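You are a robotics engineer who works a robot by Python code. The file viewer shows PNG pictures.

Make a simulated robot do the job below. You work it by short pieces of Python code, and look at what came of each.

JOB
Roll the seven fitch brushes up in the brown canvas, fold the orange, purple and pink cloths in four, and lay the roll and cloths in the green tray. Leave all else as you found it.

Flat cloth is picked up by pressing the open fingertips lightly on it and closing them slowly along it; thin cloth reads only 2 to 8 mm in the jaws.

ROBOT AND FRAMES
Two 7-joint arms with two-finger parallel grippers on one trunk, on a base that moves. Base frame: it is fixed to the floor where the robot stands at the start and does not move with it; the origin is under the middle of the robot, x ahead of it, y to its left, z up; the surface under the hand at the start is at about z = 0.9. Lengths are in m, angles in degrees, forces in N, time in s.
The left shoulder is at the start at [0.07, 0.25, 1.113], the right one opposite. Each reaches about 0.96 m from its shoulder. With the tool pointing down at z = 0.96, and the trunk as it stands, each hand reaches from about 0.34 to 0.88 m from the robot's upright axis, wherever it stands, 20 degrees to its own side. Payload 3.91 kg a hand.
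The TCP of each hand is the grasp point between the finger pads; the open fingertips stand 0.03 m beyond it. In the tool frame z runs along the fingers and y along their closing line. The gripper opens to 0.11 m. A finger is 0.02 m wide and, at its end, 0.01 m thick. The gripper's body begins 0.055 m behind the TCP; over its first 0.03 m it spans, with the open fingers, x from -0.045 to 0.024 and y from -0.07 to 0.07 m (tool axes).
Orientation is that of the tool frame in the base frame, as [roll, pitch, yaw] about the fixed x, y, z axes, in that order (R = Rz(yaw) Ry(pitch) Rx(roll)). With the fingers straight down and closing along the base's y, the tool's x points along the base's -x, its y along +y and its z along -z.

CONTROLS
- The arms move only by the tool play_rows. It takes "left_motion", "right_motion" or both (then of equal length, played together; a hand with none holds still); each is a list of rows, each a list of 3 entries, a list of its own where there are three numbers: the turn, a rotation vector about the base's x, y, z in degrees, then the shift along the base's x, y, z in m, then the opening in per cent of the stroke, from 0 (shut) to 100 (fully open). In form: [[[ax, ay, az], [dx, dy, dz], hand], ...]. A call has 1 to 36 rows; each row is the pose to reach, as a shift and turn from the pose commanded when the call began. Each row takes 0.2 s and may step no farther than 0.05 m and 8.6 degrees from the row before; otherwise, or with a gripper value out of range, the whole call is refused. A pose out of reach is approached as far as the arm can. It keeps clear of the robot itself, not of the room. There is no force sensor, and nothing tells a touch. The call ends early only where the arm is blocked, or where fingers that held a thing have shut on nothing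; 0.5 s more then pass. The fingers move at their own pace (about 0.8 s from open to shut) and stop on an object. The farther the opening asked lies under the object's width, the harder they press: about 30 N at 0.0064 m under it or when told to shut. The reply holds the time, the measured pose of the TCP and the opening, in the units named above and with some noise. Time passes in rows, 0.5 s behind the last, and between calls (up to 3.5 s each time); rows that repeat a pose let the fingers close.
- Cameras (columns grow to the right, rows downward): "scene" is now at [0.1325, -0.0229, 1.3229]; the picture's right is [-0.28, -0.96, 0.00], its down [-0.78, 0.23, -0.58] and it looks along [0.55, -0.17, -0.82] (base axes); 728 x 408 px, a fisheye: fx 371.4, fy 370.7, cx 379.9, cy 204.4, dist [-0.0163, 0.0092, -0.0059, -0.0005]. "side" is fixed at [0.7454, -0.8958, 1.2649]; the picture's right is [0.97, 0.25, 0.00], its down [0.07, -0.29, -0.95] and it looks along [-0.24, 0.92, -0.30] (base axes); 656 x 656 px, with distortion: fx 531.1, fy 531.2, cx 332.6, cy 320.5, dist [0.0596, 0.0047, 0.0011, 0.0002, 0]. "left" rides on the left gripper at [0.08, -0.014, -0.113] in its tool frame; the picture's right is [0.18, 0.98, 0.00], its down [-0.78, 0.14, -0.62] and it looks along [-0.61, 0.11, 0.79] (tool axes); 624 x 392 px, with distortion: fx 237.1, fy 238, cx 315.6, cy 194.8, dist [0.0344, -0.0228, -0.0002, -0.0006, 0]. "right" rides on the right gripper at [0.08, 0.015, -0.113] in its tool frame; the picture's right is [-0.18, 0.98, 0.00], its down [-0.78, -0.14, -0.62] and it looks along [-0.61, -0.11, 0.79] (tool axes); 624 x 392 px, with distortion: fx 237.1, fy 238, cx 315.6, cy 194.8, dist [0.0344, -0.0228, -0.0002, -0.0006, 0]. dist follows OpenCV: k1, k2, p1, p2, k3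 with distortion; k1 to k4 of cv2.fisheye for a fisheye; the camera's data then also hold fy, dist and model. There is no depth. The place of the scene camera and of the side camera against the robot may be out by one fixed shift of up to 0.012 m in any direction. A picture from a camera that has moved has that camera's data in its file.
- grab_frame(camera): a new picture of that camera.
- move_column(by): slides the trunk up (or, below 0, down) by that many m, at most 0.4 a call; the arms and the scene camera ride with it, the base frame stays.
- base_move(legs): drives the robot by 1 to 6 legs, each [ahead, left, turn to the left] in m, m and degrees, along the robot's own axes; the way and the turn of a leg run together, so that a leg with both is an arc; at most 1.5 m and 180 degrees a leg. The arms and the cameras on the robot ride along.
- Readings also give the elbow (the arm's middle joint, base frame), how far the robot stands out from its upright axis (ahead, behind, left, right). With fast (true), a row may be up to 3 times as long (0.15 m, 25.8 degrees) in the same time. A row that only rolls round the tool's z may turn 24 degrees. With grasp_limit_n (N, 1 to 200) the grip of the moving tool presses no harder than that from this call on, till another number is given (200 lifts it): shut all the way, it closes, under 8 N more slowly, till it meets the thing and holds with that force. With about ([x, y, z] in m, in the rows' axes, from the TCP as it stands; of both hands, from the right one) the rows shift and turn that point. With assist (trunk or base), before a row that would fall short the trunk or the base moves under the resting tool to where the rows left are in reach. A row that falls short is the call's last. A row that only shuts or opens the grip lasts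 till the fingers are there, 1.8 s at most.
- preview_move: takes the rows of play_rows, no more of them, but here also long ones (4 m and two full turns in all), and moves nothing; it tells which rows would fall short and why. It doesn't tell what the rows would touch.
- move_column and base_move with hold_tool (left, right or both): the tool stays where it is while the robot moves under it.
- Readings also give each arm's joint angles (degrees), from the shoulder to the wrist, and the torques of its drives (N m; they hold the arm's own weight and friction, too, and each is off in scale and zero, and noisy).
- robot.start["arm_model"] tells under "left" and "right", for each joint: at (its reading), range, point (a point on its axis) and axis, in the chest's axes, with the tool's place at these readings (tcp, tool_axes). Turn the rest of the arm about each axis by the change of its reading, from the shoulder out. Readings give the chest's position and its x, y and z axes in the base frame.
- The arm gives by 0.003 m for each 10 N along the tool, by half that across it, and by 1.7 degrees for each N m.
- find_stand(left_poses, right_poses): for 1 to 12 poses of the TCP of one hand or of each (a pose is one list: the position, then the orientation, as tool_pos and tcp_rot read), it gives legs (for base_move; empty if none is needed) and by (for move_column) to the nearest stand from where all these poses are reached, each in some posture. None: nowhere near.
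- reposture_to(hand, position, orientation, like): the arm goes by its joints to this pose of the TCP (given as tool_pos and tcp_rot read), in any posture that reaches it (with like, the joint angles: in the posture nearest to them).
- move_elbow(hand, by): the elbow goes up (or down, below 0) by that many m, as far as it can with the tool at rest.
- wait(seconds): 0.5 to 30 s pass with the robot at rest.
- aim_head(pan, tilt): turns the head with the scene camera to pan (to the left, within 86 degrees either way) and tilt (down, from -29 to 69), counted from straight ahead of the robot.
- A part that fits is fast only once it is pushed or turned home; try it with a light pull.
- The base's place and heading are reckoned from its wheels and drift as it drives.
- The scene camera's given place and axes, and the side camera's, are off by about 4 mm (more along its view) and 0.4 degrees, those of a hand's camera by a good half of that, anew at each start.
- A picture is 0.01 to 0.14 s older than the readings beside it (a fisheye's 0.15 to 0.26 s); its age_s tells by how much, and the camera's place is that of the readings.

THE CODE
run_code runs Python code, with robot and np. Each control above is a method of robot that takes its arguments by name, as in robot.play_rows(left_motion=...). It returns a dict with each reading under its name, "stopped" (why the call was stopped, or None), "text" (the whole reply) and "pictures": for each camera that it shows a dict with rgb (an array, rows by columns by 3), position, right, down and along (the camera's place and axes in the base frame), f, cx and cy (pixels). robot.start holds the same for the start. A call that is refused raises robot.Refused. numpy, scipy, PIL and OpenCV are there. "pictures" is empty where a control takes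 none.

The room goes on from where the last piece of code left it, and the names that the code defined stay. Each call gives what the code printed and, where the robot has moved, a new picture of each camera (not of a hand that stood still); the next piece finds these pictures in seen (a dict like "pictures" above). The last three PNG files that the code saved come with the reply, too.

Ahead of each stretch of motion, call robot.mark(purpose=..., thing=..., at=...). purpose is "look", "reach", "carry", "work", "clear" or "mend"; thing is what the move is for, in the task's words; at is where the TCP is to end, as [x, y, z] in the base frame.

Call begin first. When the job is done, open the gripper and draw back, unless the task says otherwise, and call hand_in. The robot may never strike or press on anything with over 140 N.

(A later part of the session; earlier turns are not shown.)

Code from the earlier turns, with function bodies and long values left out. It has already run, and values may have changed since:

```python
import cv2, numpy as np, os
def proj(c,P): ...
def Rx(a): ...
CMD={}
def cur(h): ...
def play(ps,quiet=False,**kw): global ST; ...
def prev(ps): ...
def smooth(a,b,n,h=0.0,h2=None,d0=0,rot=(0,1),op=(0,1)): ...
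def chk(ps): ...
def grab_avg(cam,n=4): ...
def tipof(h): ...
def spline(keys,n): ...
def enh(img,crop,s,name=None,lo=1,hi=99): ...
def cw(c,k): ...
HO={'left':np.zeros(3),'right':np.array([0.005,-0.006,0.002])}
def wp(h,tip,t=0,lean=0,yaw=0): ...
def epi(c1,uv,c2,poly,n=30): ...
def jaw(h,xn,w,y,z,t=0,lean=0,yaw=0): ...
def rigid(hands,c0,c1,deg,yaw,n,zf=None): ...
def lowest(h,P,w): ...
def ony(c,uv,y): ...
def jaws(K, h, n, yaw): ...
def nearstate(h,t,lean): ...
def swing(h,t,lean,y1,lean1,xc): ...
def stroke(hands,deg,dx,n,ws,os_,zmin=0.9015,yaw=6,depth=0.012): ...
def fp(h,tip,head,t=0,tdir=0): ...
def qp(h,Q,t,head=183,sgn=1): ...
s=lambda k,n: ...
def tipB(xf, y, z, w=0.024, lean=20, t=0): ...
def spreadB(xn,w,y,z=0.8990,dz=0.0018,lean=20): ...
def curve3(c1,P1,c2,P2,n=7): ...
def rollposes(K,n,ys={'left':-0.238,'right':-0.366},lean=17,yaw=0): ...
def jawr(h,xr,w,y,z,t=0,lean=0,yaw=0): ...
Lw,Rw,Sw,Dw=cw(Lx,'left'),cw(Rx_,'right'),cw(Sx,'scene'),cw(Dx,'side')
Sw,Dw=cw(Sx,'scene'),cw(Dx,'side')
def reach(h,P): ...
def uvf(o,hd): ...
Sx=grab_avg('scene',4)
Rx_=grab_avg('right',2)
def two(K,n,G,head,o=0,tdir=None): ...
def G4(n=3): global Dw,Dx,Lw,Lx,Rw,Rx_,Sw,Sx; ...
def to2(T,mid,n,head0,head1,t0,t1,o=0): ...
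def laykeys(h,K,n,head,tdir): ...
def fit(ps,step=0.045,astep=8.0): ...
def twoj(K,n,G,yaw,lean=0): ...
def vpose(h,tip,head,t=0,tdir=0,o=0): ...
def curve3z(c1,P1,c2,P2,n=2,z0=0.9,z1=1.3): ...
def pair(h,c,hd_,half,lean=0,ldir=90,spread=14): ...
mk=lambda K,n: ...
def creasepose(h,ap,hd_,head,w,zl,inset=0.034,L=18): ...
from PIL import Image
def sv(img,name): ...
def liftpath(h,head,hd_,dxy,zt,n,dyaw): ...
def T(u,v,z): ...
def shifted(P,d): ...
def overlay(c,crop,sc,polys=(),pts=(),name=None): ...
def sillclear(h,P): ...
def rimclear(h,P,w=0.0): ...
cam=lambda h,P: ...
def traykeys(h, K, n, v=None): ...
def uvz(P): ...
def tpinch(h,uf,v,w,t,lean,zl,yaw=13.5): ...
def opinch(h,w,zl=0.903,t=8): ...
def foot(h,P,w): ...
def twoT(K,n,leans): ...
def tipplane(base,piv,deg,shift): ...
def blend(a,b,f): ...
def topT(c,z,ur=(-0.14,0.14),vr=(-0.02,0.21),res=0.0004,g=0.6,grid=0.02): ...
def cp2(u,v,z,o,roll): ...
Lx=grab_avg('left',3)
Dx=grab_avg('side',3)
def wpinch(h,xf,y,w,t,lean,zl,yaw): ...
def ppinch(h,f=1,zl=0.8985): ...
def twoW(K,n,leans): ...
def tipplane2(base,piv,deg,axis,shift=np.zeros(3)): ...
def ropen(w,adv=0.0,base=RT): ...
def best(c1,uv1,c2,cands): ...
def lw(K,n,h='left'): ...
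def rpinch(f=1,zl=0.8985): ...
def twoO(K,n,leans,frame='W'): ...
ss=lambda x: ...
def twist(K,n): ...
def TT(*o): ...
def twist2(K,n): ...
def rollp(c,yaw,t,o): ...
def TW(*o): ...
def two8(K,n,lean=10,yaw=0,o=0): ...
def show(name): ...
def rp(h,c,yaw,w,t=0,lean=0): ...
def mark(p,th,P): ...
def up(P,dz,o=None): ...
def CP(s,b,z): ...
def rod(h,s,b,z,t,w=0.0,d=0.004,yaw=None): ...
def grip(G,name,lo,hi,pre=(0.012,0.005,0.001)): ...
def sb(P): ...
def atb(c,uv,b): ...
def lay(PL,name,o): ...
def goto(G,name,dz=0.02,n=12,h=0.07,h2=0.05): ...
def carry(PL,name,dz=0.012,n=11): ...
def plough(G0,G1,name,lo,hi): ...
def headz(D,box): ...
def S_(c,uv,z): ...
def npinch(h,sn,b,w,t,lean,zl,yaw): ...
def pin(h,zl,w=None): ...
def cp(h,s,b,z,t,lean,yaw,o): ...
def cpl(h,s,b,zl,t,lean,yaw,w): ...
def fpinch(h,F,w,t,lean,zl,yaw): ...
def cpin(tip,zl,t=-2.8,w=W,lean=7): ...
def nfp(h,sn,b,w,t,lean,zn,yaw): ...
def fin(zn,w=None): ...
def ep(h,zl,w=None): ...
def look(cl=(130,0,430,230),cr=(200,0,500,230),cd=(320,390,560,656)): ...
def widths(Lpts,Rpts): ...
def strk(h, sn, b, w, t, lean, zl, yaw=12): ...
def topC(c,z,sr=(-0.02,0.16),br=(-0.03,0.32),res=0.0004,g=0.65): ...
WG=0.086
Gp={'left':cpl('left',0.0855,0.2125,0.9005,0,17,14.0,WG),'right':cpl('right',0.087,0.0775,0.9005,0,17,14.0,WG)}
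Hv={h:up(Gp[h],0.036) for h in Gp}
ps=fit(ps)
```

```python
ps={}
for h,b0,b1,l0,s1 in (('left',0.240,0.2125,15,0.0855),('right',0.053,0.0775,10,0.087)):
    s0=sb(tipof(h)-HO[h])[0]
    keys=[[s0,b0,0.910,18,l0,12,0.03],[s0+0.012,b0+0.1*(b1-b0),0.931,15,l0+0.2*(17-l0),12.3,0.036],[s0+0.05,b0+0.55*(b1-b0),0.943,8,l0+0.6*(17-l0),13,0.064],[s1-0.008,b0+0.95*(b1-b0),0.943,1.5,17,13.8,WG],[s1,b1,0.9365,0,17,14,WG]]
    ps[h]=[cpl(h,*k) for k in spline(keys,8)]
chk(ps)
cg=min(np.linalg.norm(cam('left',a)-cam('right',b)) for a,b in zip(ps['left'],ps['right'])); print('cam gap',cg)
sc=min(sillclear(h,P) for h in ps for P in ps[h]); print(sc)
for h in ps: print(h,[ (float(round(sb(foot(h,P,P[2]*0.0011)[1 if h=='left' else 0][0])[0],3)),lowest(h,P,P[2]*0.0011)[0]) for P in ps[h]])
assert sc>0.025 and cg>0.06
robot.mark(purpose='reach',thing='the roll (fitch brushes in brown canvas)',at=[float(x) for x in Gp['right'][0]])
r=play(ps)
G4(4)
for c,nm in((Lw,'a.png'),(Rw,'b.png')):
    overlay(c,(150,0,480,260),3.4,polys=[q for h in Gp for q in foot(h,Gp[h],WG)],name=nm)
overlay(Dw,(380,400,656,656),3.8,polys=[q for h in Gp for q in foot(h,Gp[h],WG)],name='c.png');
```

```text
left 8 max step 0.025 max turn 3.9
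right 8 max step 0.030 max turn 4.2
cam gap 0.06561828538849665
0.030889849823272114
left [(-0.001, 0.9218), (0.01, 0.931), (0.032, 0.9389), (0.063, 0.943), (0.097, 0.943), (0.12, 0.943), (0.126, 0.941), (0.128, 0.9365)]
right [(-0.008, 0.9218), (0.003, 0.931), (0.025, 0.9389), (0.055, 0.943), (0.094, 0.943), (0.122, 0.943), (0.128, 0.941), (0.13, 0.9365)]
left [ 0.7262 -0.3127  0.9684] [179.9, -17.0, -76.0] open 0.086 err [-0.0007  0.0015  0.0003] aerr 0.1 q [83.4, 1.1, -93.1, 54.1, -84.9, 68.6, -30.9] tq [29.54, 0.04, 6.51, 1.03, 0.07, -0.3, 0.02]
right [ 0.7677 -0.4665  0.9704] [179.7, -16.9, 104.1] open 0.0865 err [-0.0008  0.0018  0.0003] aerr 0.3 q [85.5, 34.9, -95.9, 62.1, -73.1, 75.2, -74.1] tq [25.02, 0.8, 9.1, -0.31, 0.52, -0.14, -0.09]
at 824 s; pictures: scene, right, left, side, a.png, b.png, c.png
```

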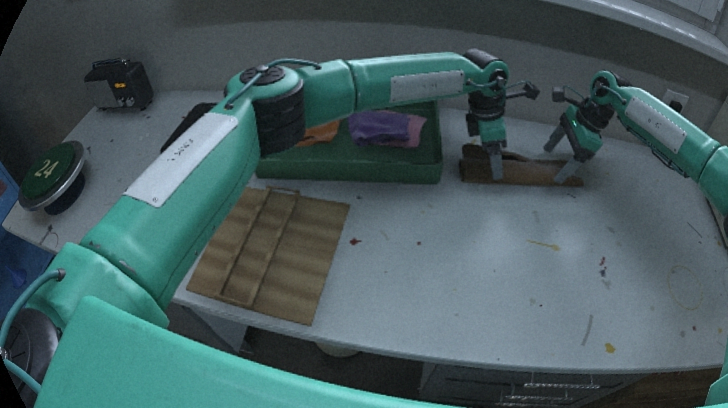

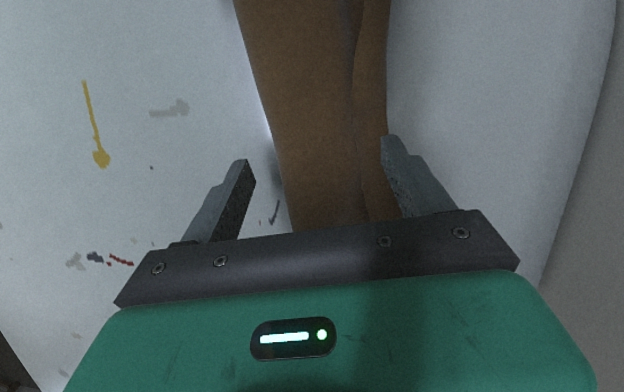

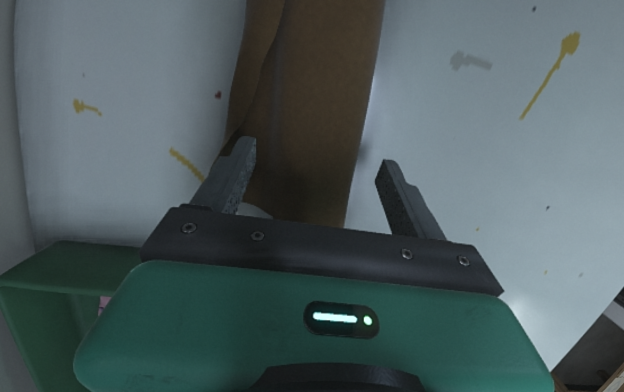

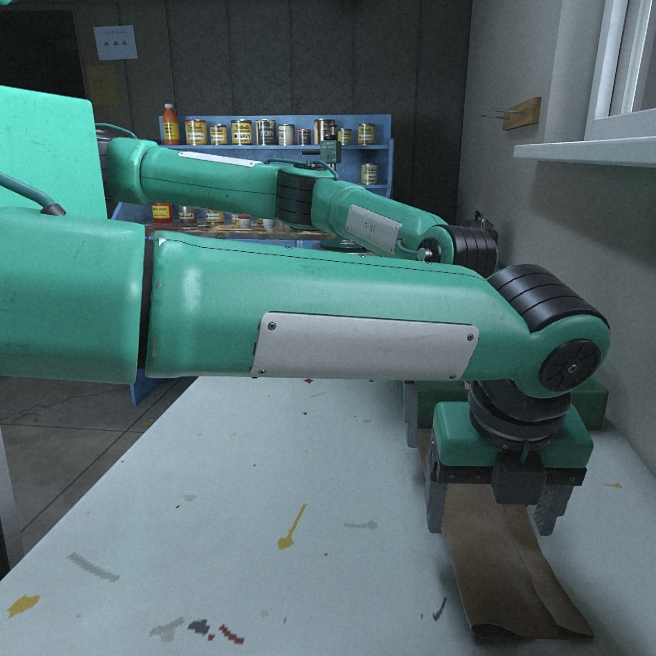

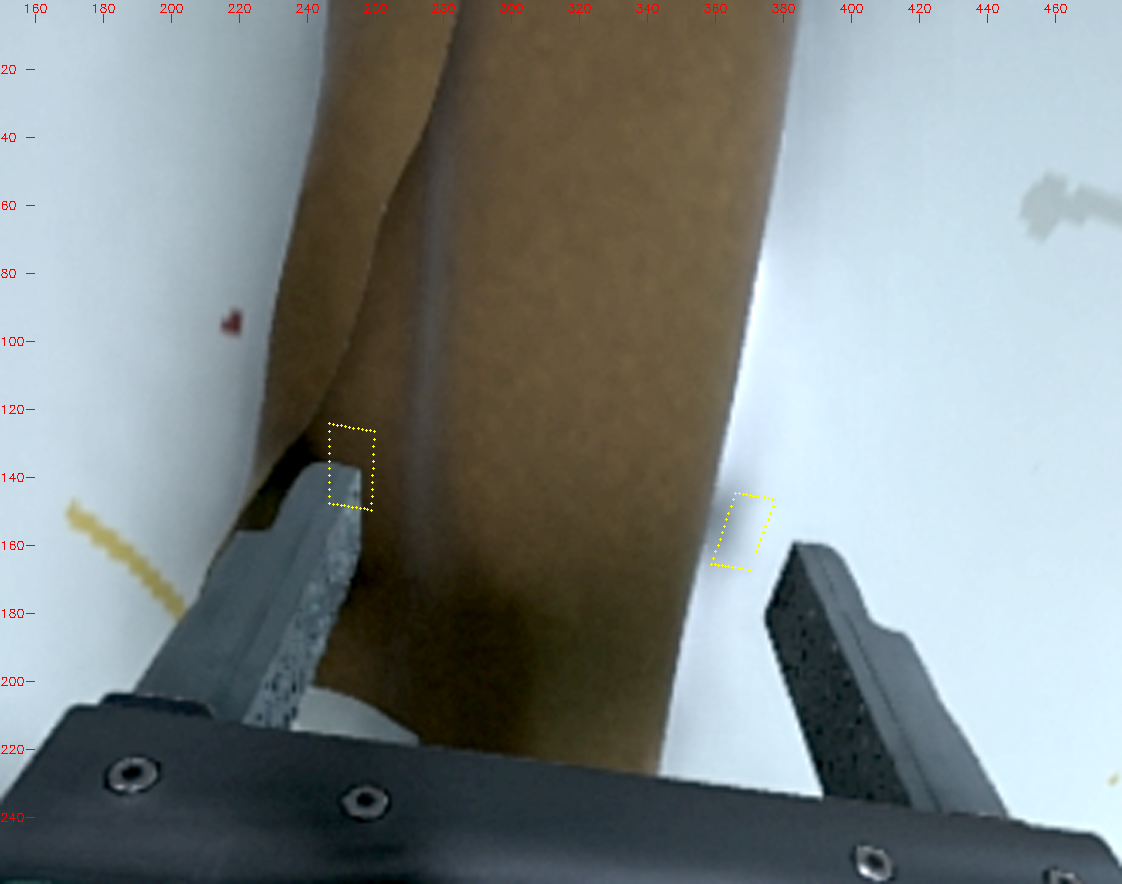

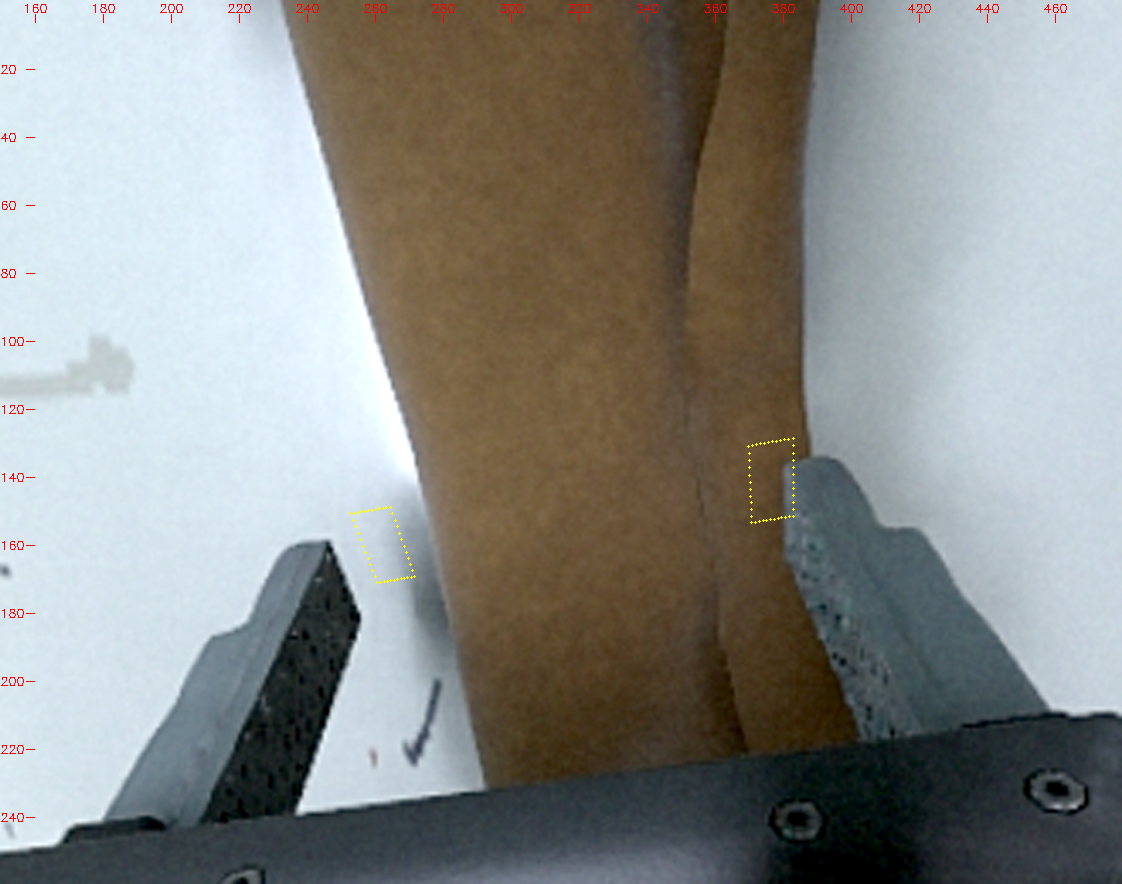

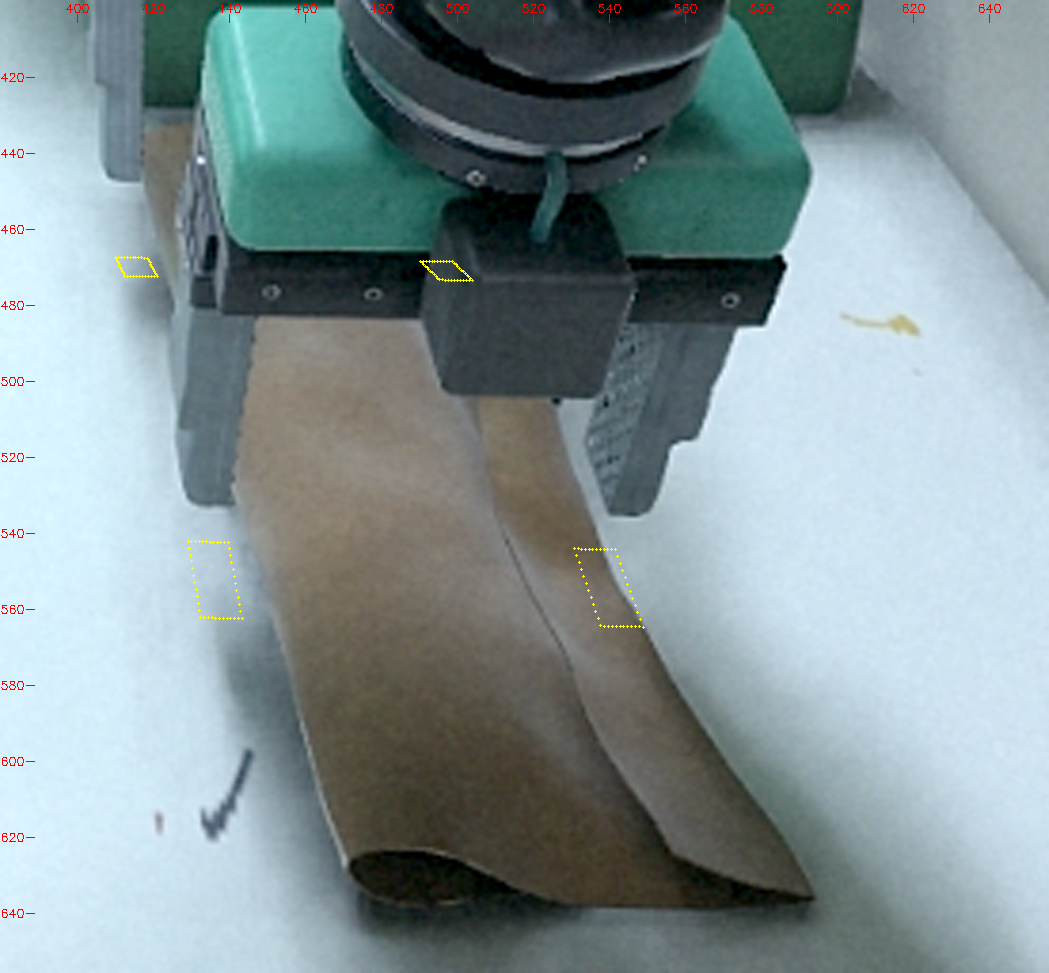

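```python
Gp={'left':cpl('left',0.0885,0.2125,0.9008,0,17,14.0,0.085),'right':cpl('right',0.0885,0.0775,0.9008,0,17,14.0,0.083)}
ps={}
for h in Gp:
    L=[blend(cur(h),Gp[h],f) for f in (0.35,0.7,0.92,1.0)]
    for w,ds in ((0.074,0.001),(0.062,0.002),(0.050,0.0025),(0.040,0.0025),(0.031,0.0025),(0.023,0.0025),(0.015,0.0025),(0,0.0025),(0,0.0025)):
        L.append(cpl(h,0.0885+ds,0.2125 if h=='left' else 0.0775,0.9008,0,17,14.0,w))
    ps[h]=L
chk(ps)
robot.mark(purpose='reach',thing='the roll (fitch brushes in brown canvas)',at=[float(x) for x in ps['right'][-1][0]])
r=play(ps)
G4(3)
enh(Sx['rgb'],(420,100,620,230),5.5,'a.png')
enh(Dx['rgb'],(380,400,656,656),3.8,'b.png')
Image.fromarray(np.hstack([enh(Lx['rgb'],(160,0,480,260),2.5),enh(Rx_['rgb'],(160,0,480,260),2.5)])).save('c.png')
```

```text
left 13 max step 0.013 max turn 0.0
right 13 max step 0.013 max turn 0.0
left [ 0.7214 -0.3133  0.9325] [-179.7, -17.1, -75.7] open 0.0323 err [-0.0002  0.0022  0.0001] aerr 0.5 q [80.6, 1.0, -94.5, 54.0, -86.7, 65.5, -30.4] tq [28.52, -2.61, 6.27, 2.04, 0.44, -0.38, -0.08]
right [ 0.7643 -0.468   0.9357] [179.8, -17.0, 104.5] open 0.0307 err [-0.0003  0.0013  0.0013] aerr 0.5 q [83.1, 34.4, -97.3, 61.0, -72.9, 72.2, -76.0] tq [24.6, -0.55, 8.5, 0.01, 0.69, -0.28, 0.13]
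STOPPED stopped in row 9 (right hand): the held thing left the tool; the commanded pose is now the measured one
time_s: 827.3
left_tool_pos: [0.7214, -0.3133, 0.9325]
left_tcp_rot: [-179.7, -17.1, -75.7]
left_opening: 0.0323
left_joint angles: [80.6, 1.0, -94.5, 54.0, -86.7, 65.5, -30.4]
left_joint torques: [28.52, -2.61, 6.27, 2.04, 0.44, -0.38, -0.08]
left_elbow: [0.4408, -0.002, 1.1791]
right_tool_pos: [0.7643, -0.468, 0.9357]
right_tcp_rot: [179.8, -17.0, 104.5]
right_opening: 0.0307
right_joint angles: [83.1, 34.4, -97.3, 61.0, -72.9, 72.2, -76.0]
right_joint torques: [24.6, -0.55, 8.5, 0.01, 0.69, -0.28, 0.13]
right_elbow: [0.4581, -0.7009, 1.202]
left joints allow a turn about the tool's z of: [140.0, -200.0]
right joints allow a turn about the tool's z of: [260.0, -90.0]
trunk travel left (down, up): [-0.681, 0.259]
robot x, y, heading: [-0.0002, -0.2868, 6.1]
stands out: [0.8, 0.29, 0.31, 0.53]
chest position: [0.0096, -0.2876, 1.2453]
chest axes: [[0.9943, 0.1061, -0.0049], [-0.1061, 0.9944, 0.0011], [0.005, -0.0006, 1.0]]
head pan, tilt: [11.9, 49.9]
stopped in row 9 (right hand): the held thing left the tool; the commanded pose is now the measured one
Traceback (most recent call last):
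  File "code366", line 10, in <module>
    r=play(ps)
  File "code8", line 42, in play
    brief(r,hs); print(r['text']); sync(r,hs); raise RuntimeError('stopped: %s'%r['stopped'])
                                               ^^^^^^^^^^^^^^^^^^^^^^^^^^^^^^^^^^^^^^^^^^^^^^
RuntimeError: stopped: stopped in row 9 (right hand): the held thing left the tool; the commanded pose is now the measured one
at 827 s; pictures: scene, right, left, side
```

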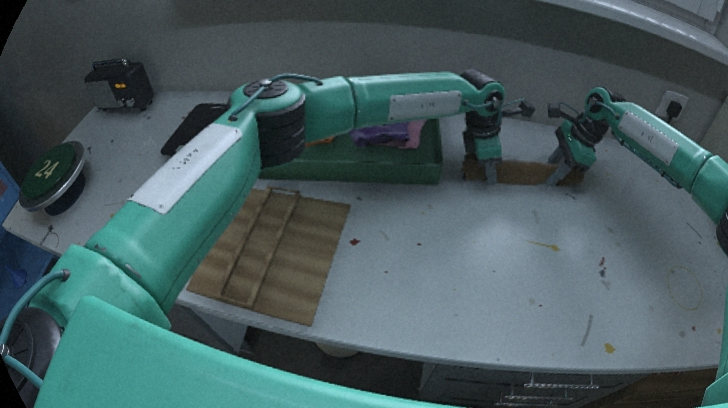

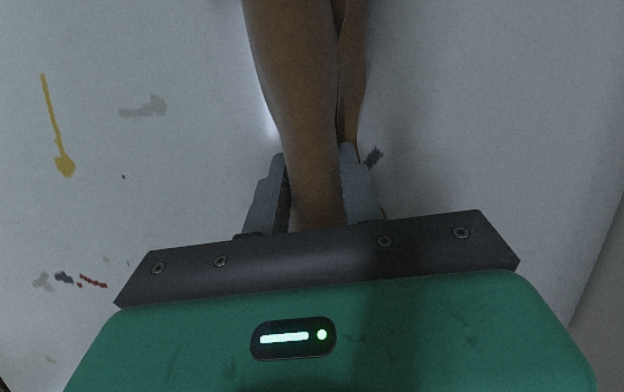

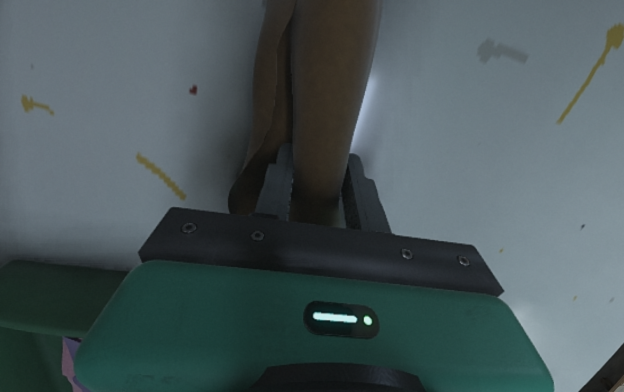

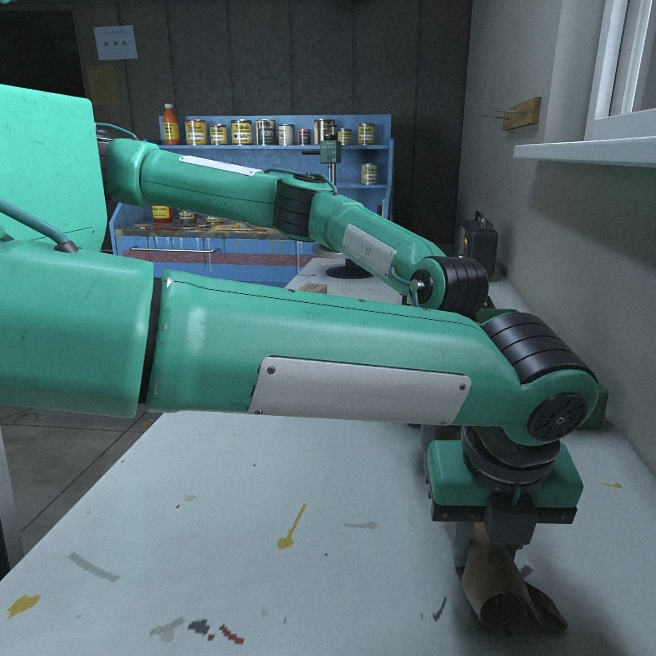

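```python
G4(4)
print({h:CMD[h]['o'] for h in CMD})
enh(Sx['rgb'],(420,100,620,230),5.5,'a.png')
enh(Dx['rgb'],(430,500,600,656),6.4,'b.png')
Image.fromarray(np.hstack([enh(Lx['rgb'],(200,0,420,240),3.6),enh(Rx_['rgb'],(200,0,420,240),3.6)])).save('c.png')
```

```text
{'left': 0.0, 'right': 0.0}
at 827 s; pictures: a.png, b.png, c.png
```

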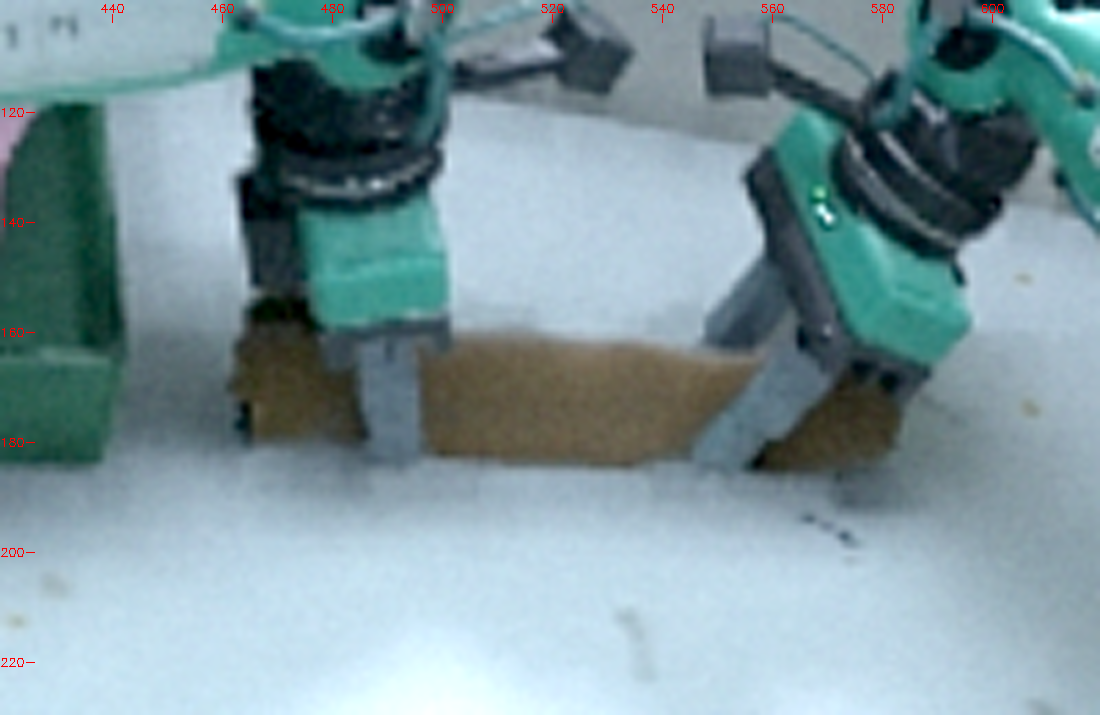

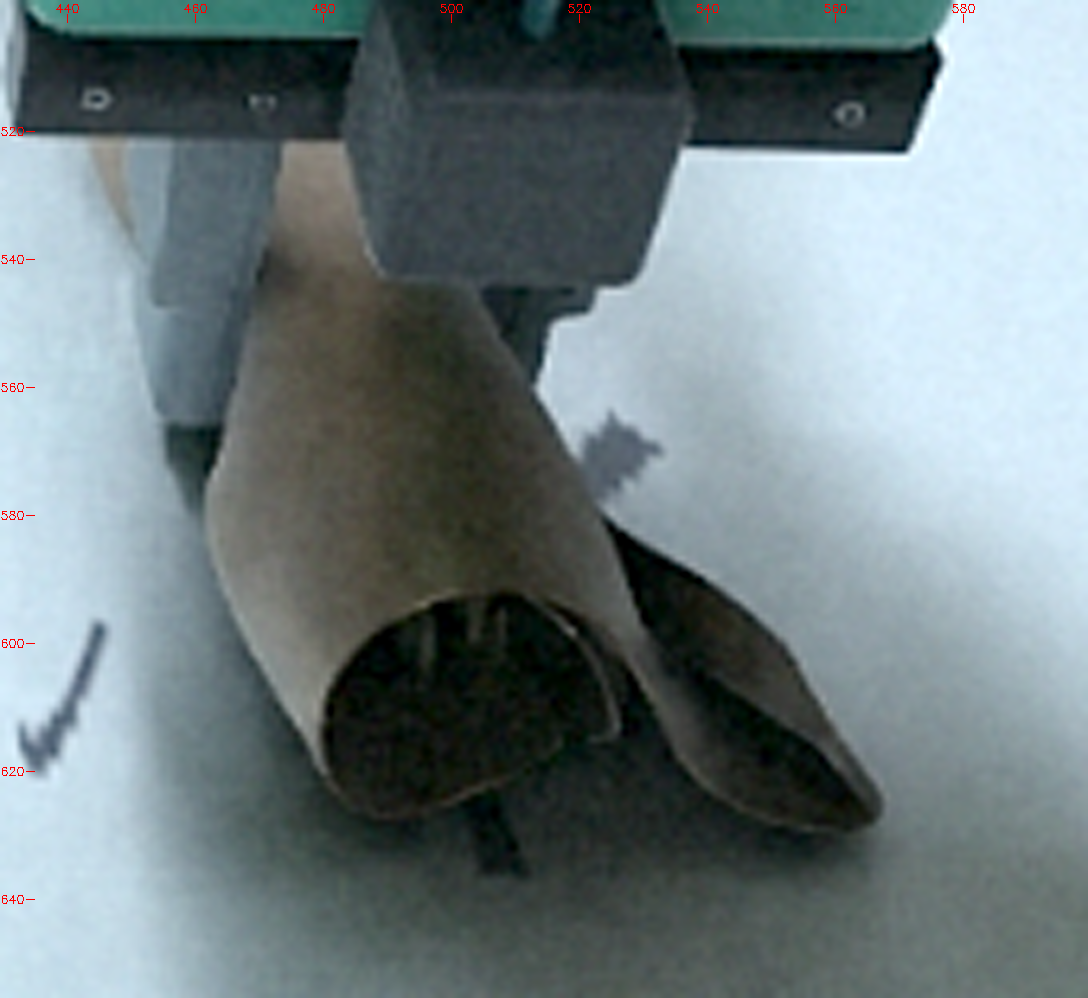

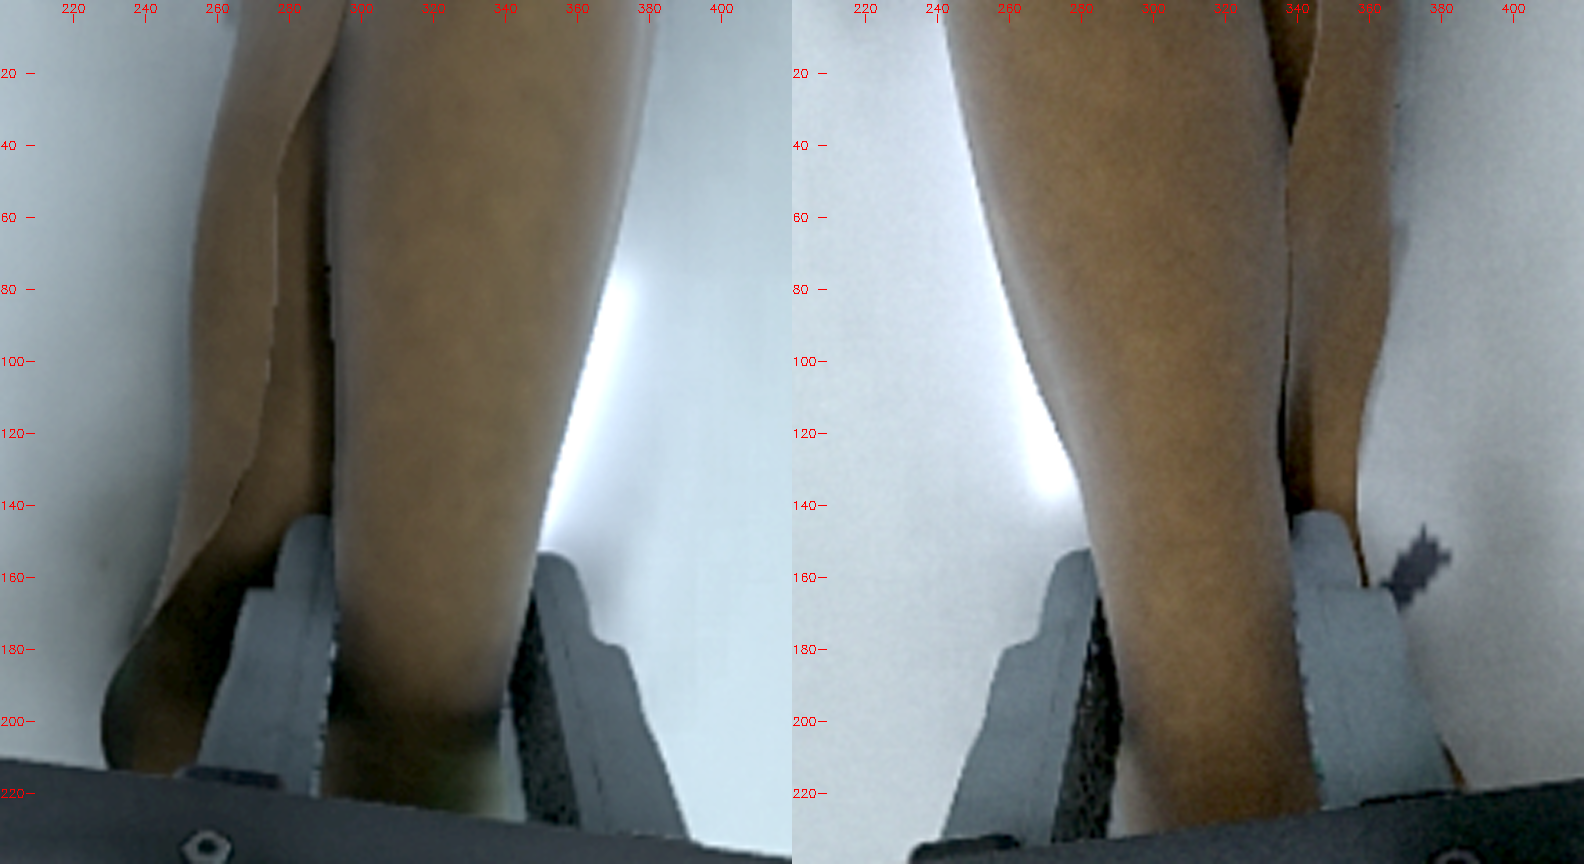

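```python
s0=robot.start['pictures']['side']
Dx=grab_avg('side',12)
a=enh(s0['rgb'],(450,550,590,656),6); 
im=np.asarray(Dx['rgb']).astype(float)[550:656,450:590]
im=(255*np.clip(im/70,0,1)**0.7).astype(np.uint8); im=cv2.resize(im,None,fx=6,fy=6,interpolation=cv2.INTER_CUBIC)
Image.fromarray(np.vstack([np.asarray(a)[:, :im.shape[1]],im])).save('a.png')
print(S_(Dw,(510,636),0.899),S_(Dw,(505,624),0.899))
```

```text
[ 0.0935 -0.0064  0.899 ] [0.0939 0.0044 0.899 ]
at 827 s; pictures: a.png
```

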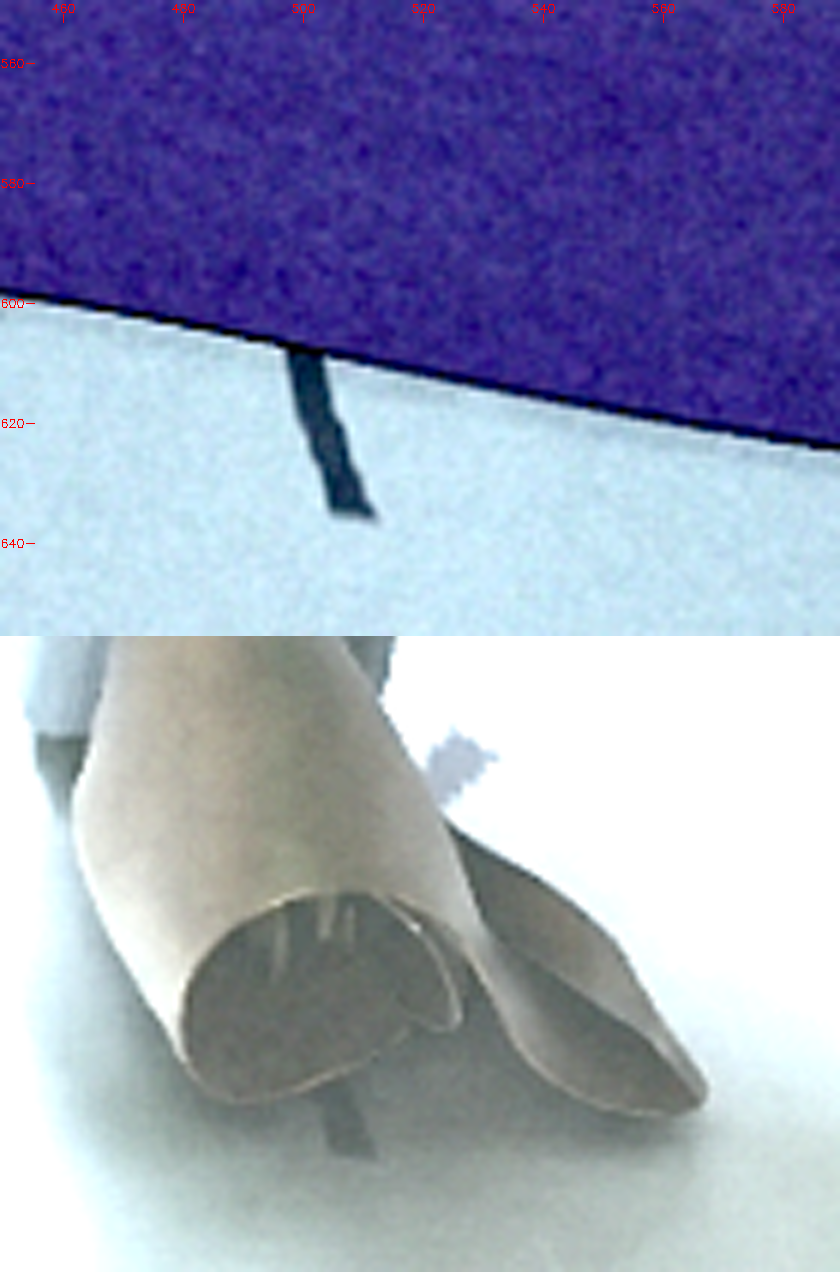

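```python
ps={h:[(cur(h)[0],cur(h)[1],0.0)]*3 for h in('left','right')}
robot.mark(purpose='reach',thing='the roll (fitch brushes in brown canvas)',at=[float(x) for x in ps['right'][-1][0]])
try: r=play(ps,grasp_limit_n=16)
except RuntimeError as e: print(e)
G4(3)
enh(Sx['rgb'],(420,100,620,230),5.5,'a.png')
enh(Dx['rgb'],(430,500,600,656),6.4,'b.png')
Image.fromarray(np.hstack([enh(Lx['rgb'],(200,0,420,240),3.6),enh(Rx_['rgb'],(200,0,420,240),3.6)])).save('c.png')
```

```text
left [ 0.7218 -0.3129  0.9329] [-179.7, -17.0, -75.3] open 0.0308 err [0.0004 0.0004 0.0004] aerr 0.4 q [80.7, 1.0, -94.5, 54.0, -86.8, 65.5, -30.0] tq [28.58, -2.94, 6.72, 2.02, 0.49, -0.18, -0.09]
right [ 0.7642 -0.4682  0.937 ] [179.8, -17.2, 104.9] open 0.0278 err [-0.0001 -0.0002  0.0013] aerr 0.4 q [83.1, 34.5, -97.1, 60.9, -72.7, 72.5, -76.5] tq [23.6, -0.29, 8.1, 0.75, 0.58, -0.54, 0.13]
at 830 s; pictures: scene, right, side, a.png, b.png, c.png
```

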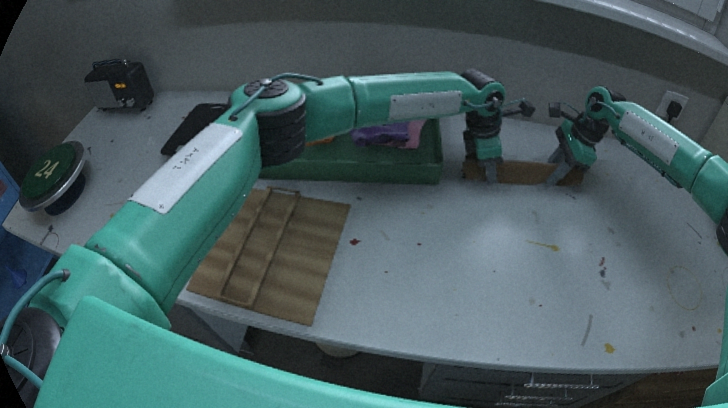

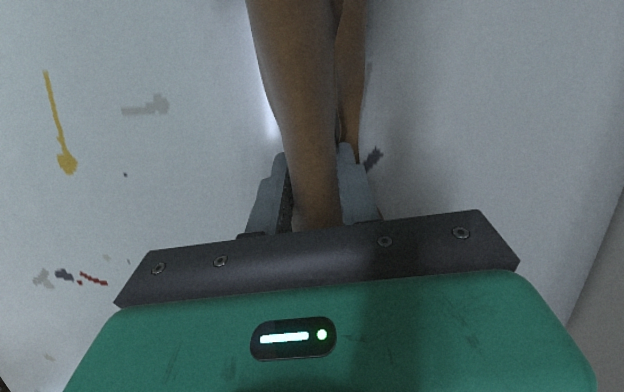

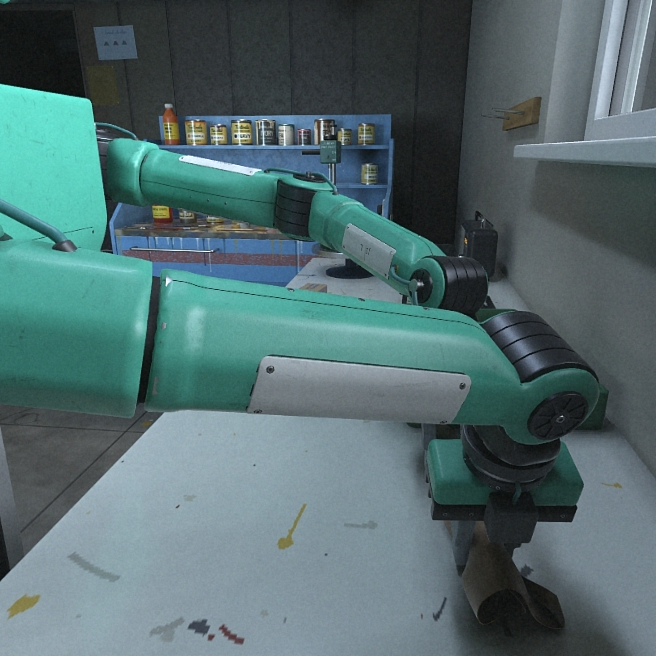

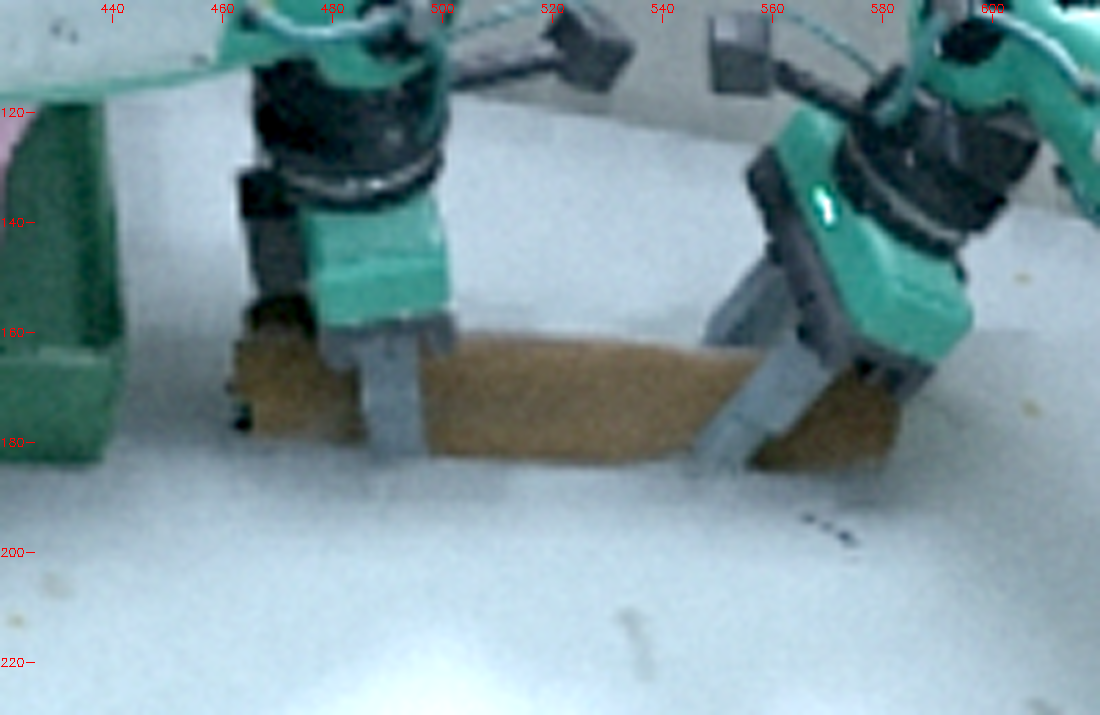

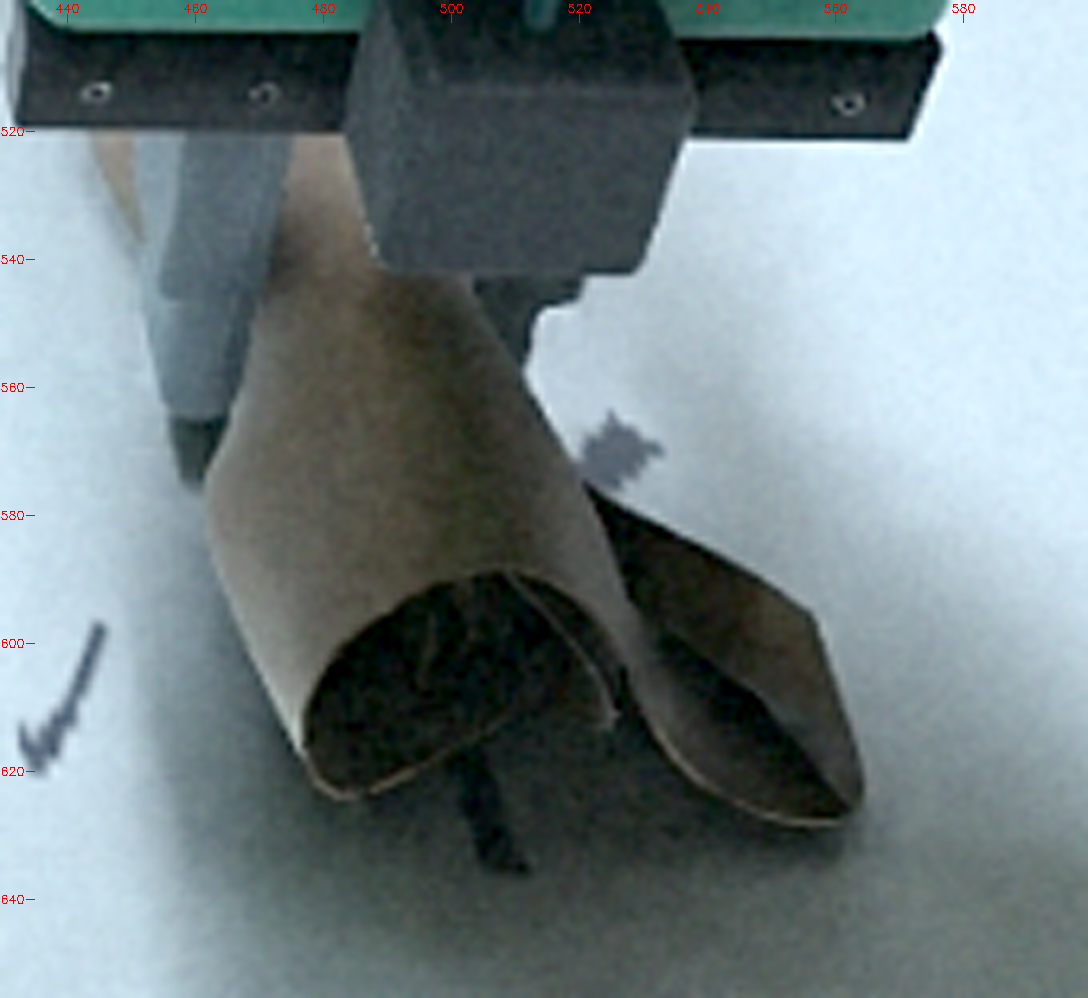

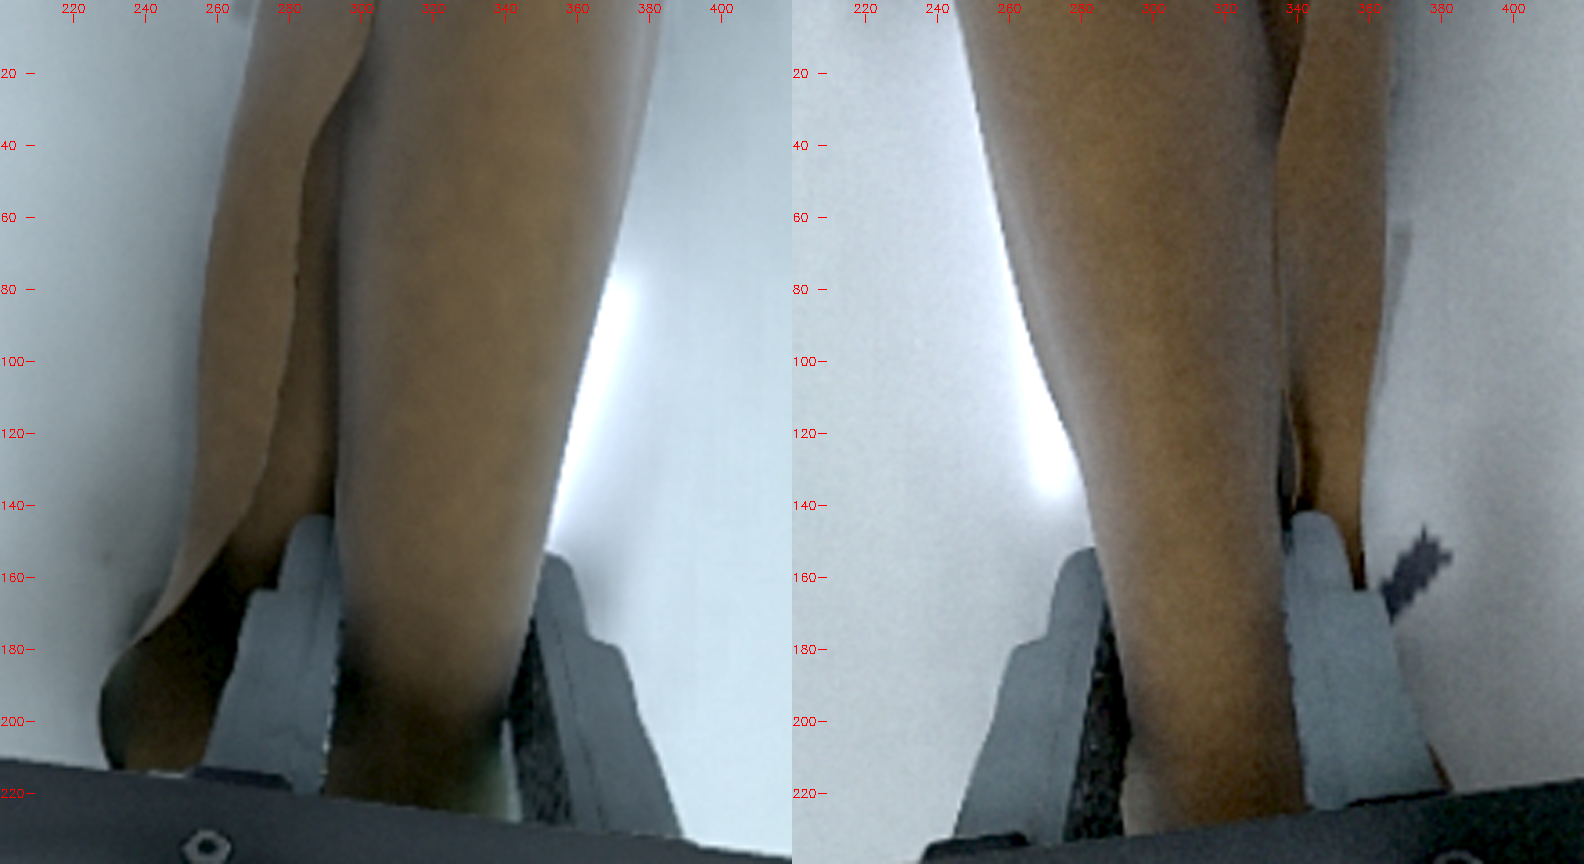

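```python
base={h:cur(h) for h in('left','right')}
tgt={'left':up(base['left'],0.026,0.0),'right':up(base['right'],0.025,0.0)}
ps={h:[blend((base[h][0],base[h][1],0.0),tgt[h],f) for f in (0.1,0.3,0.55,0.8,1.0)] for h in base}
robot.mark(purpose='carry',thing='the roll (fitch brushes in brown canvas)',at=[float(x) for x in T(-0.065,-0.085,0.94)])
try: r=play(ps)
except RuntimeError as e: print(e)
G4(3)
enh(Sx['rgb'],(420,100,620,230),5.5,'a.png')
enh(Dx['rgb'],(430,480,600,646),6.2,'b.png')
Image.fromarray(np.hstack([enh(Lx['rgb'],(200,0,420,240),3.6),enh(Rx_['rgb'],(200,0,420,240),3.6)])).save('c.png')
```

```text
left [ 0.7211 -0.3127  0.9584] [-179.7, -17.0, -75.2] open 0.0308 err [-0.0003  0.0006 -0.0001] aerr 0.5 q [82.7, 1.7, -93.8, 55.8, -86.2, 67.2, -28.7] tq [28.81, -2.69, 7.33, 2.06, 0.66, -0.2, -0.21]
right [ 0.7637 -0.4685  0.96  ] [-180.0, -17.2, 104.7] open 0.0273 err [-0.0006 -0.0005 -0.0007] aerr 0.4 q [84.9, 35.2, -96.6, 62.4, -72.6, 74.2, -75.1] tq [26.27, 0.46, 9.64, 0.1, 0.45, -0.83, 0.11]
at 833 s; pictures: scene, right, left, side, a.png, b.png, c.png
```

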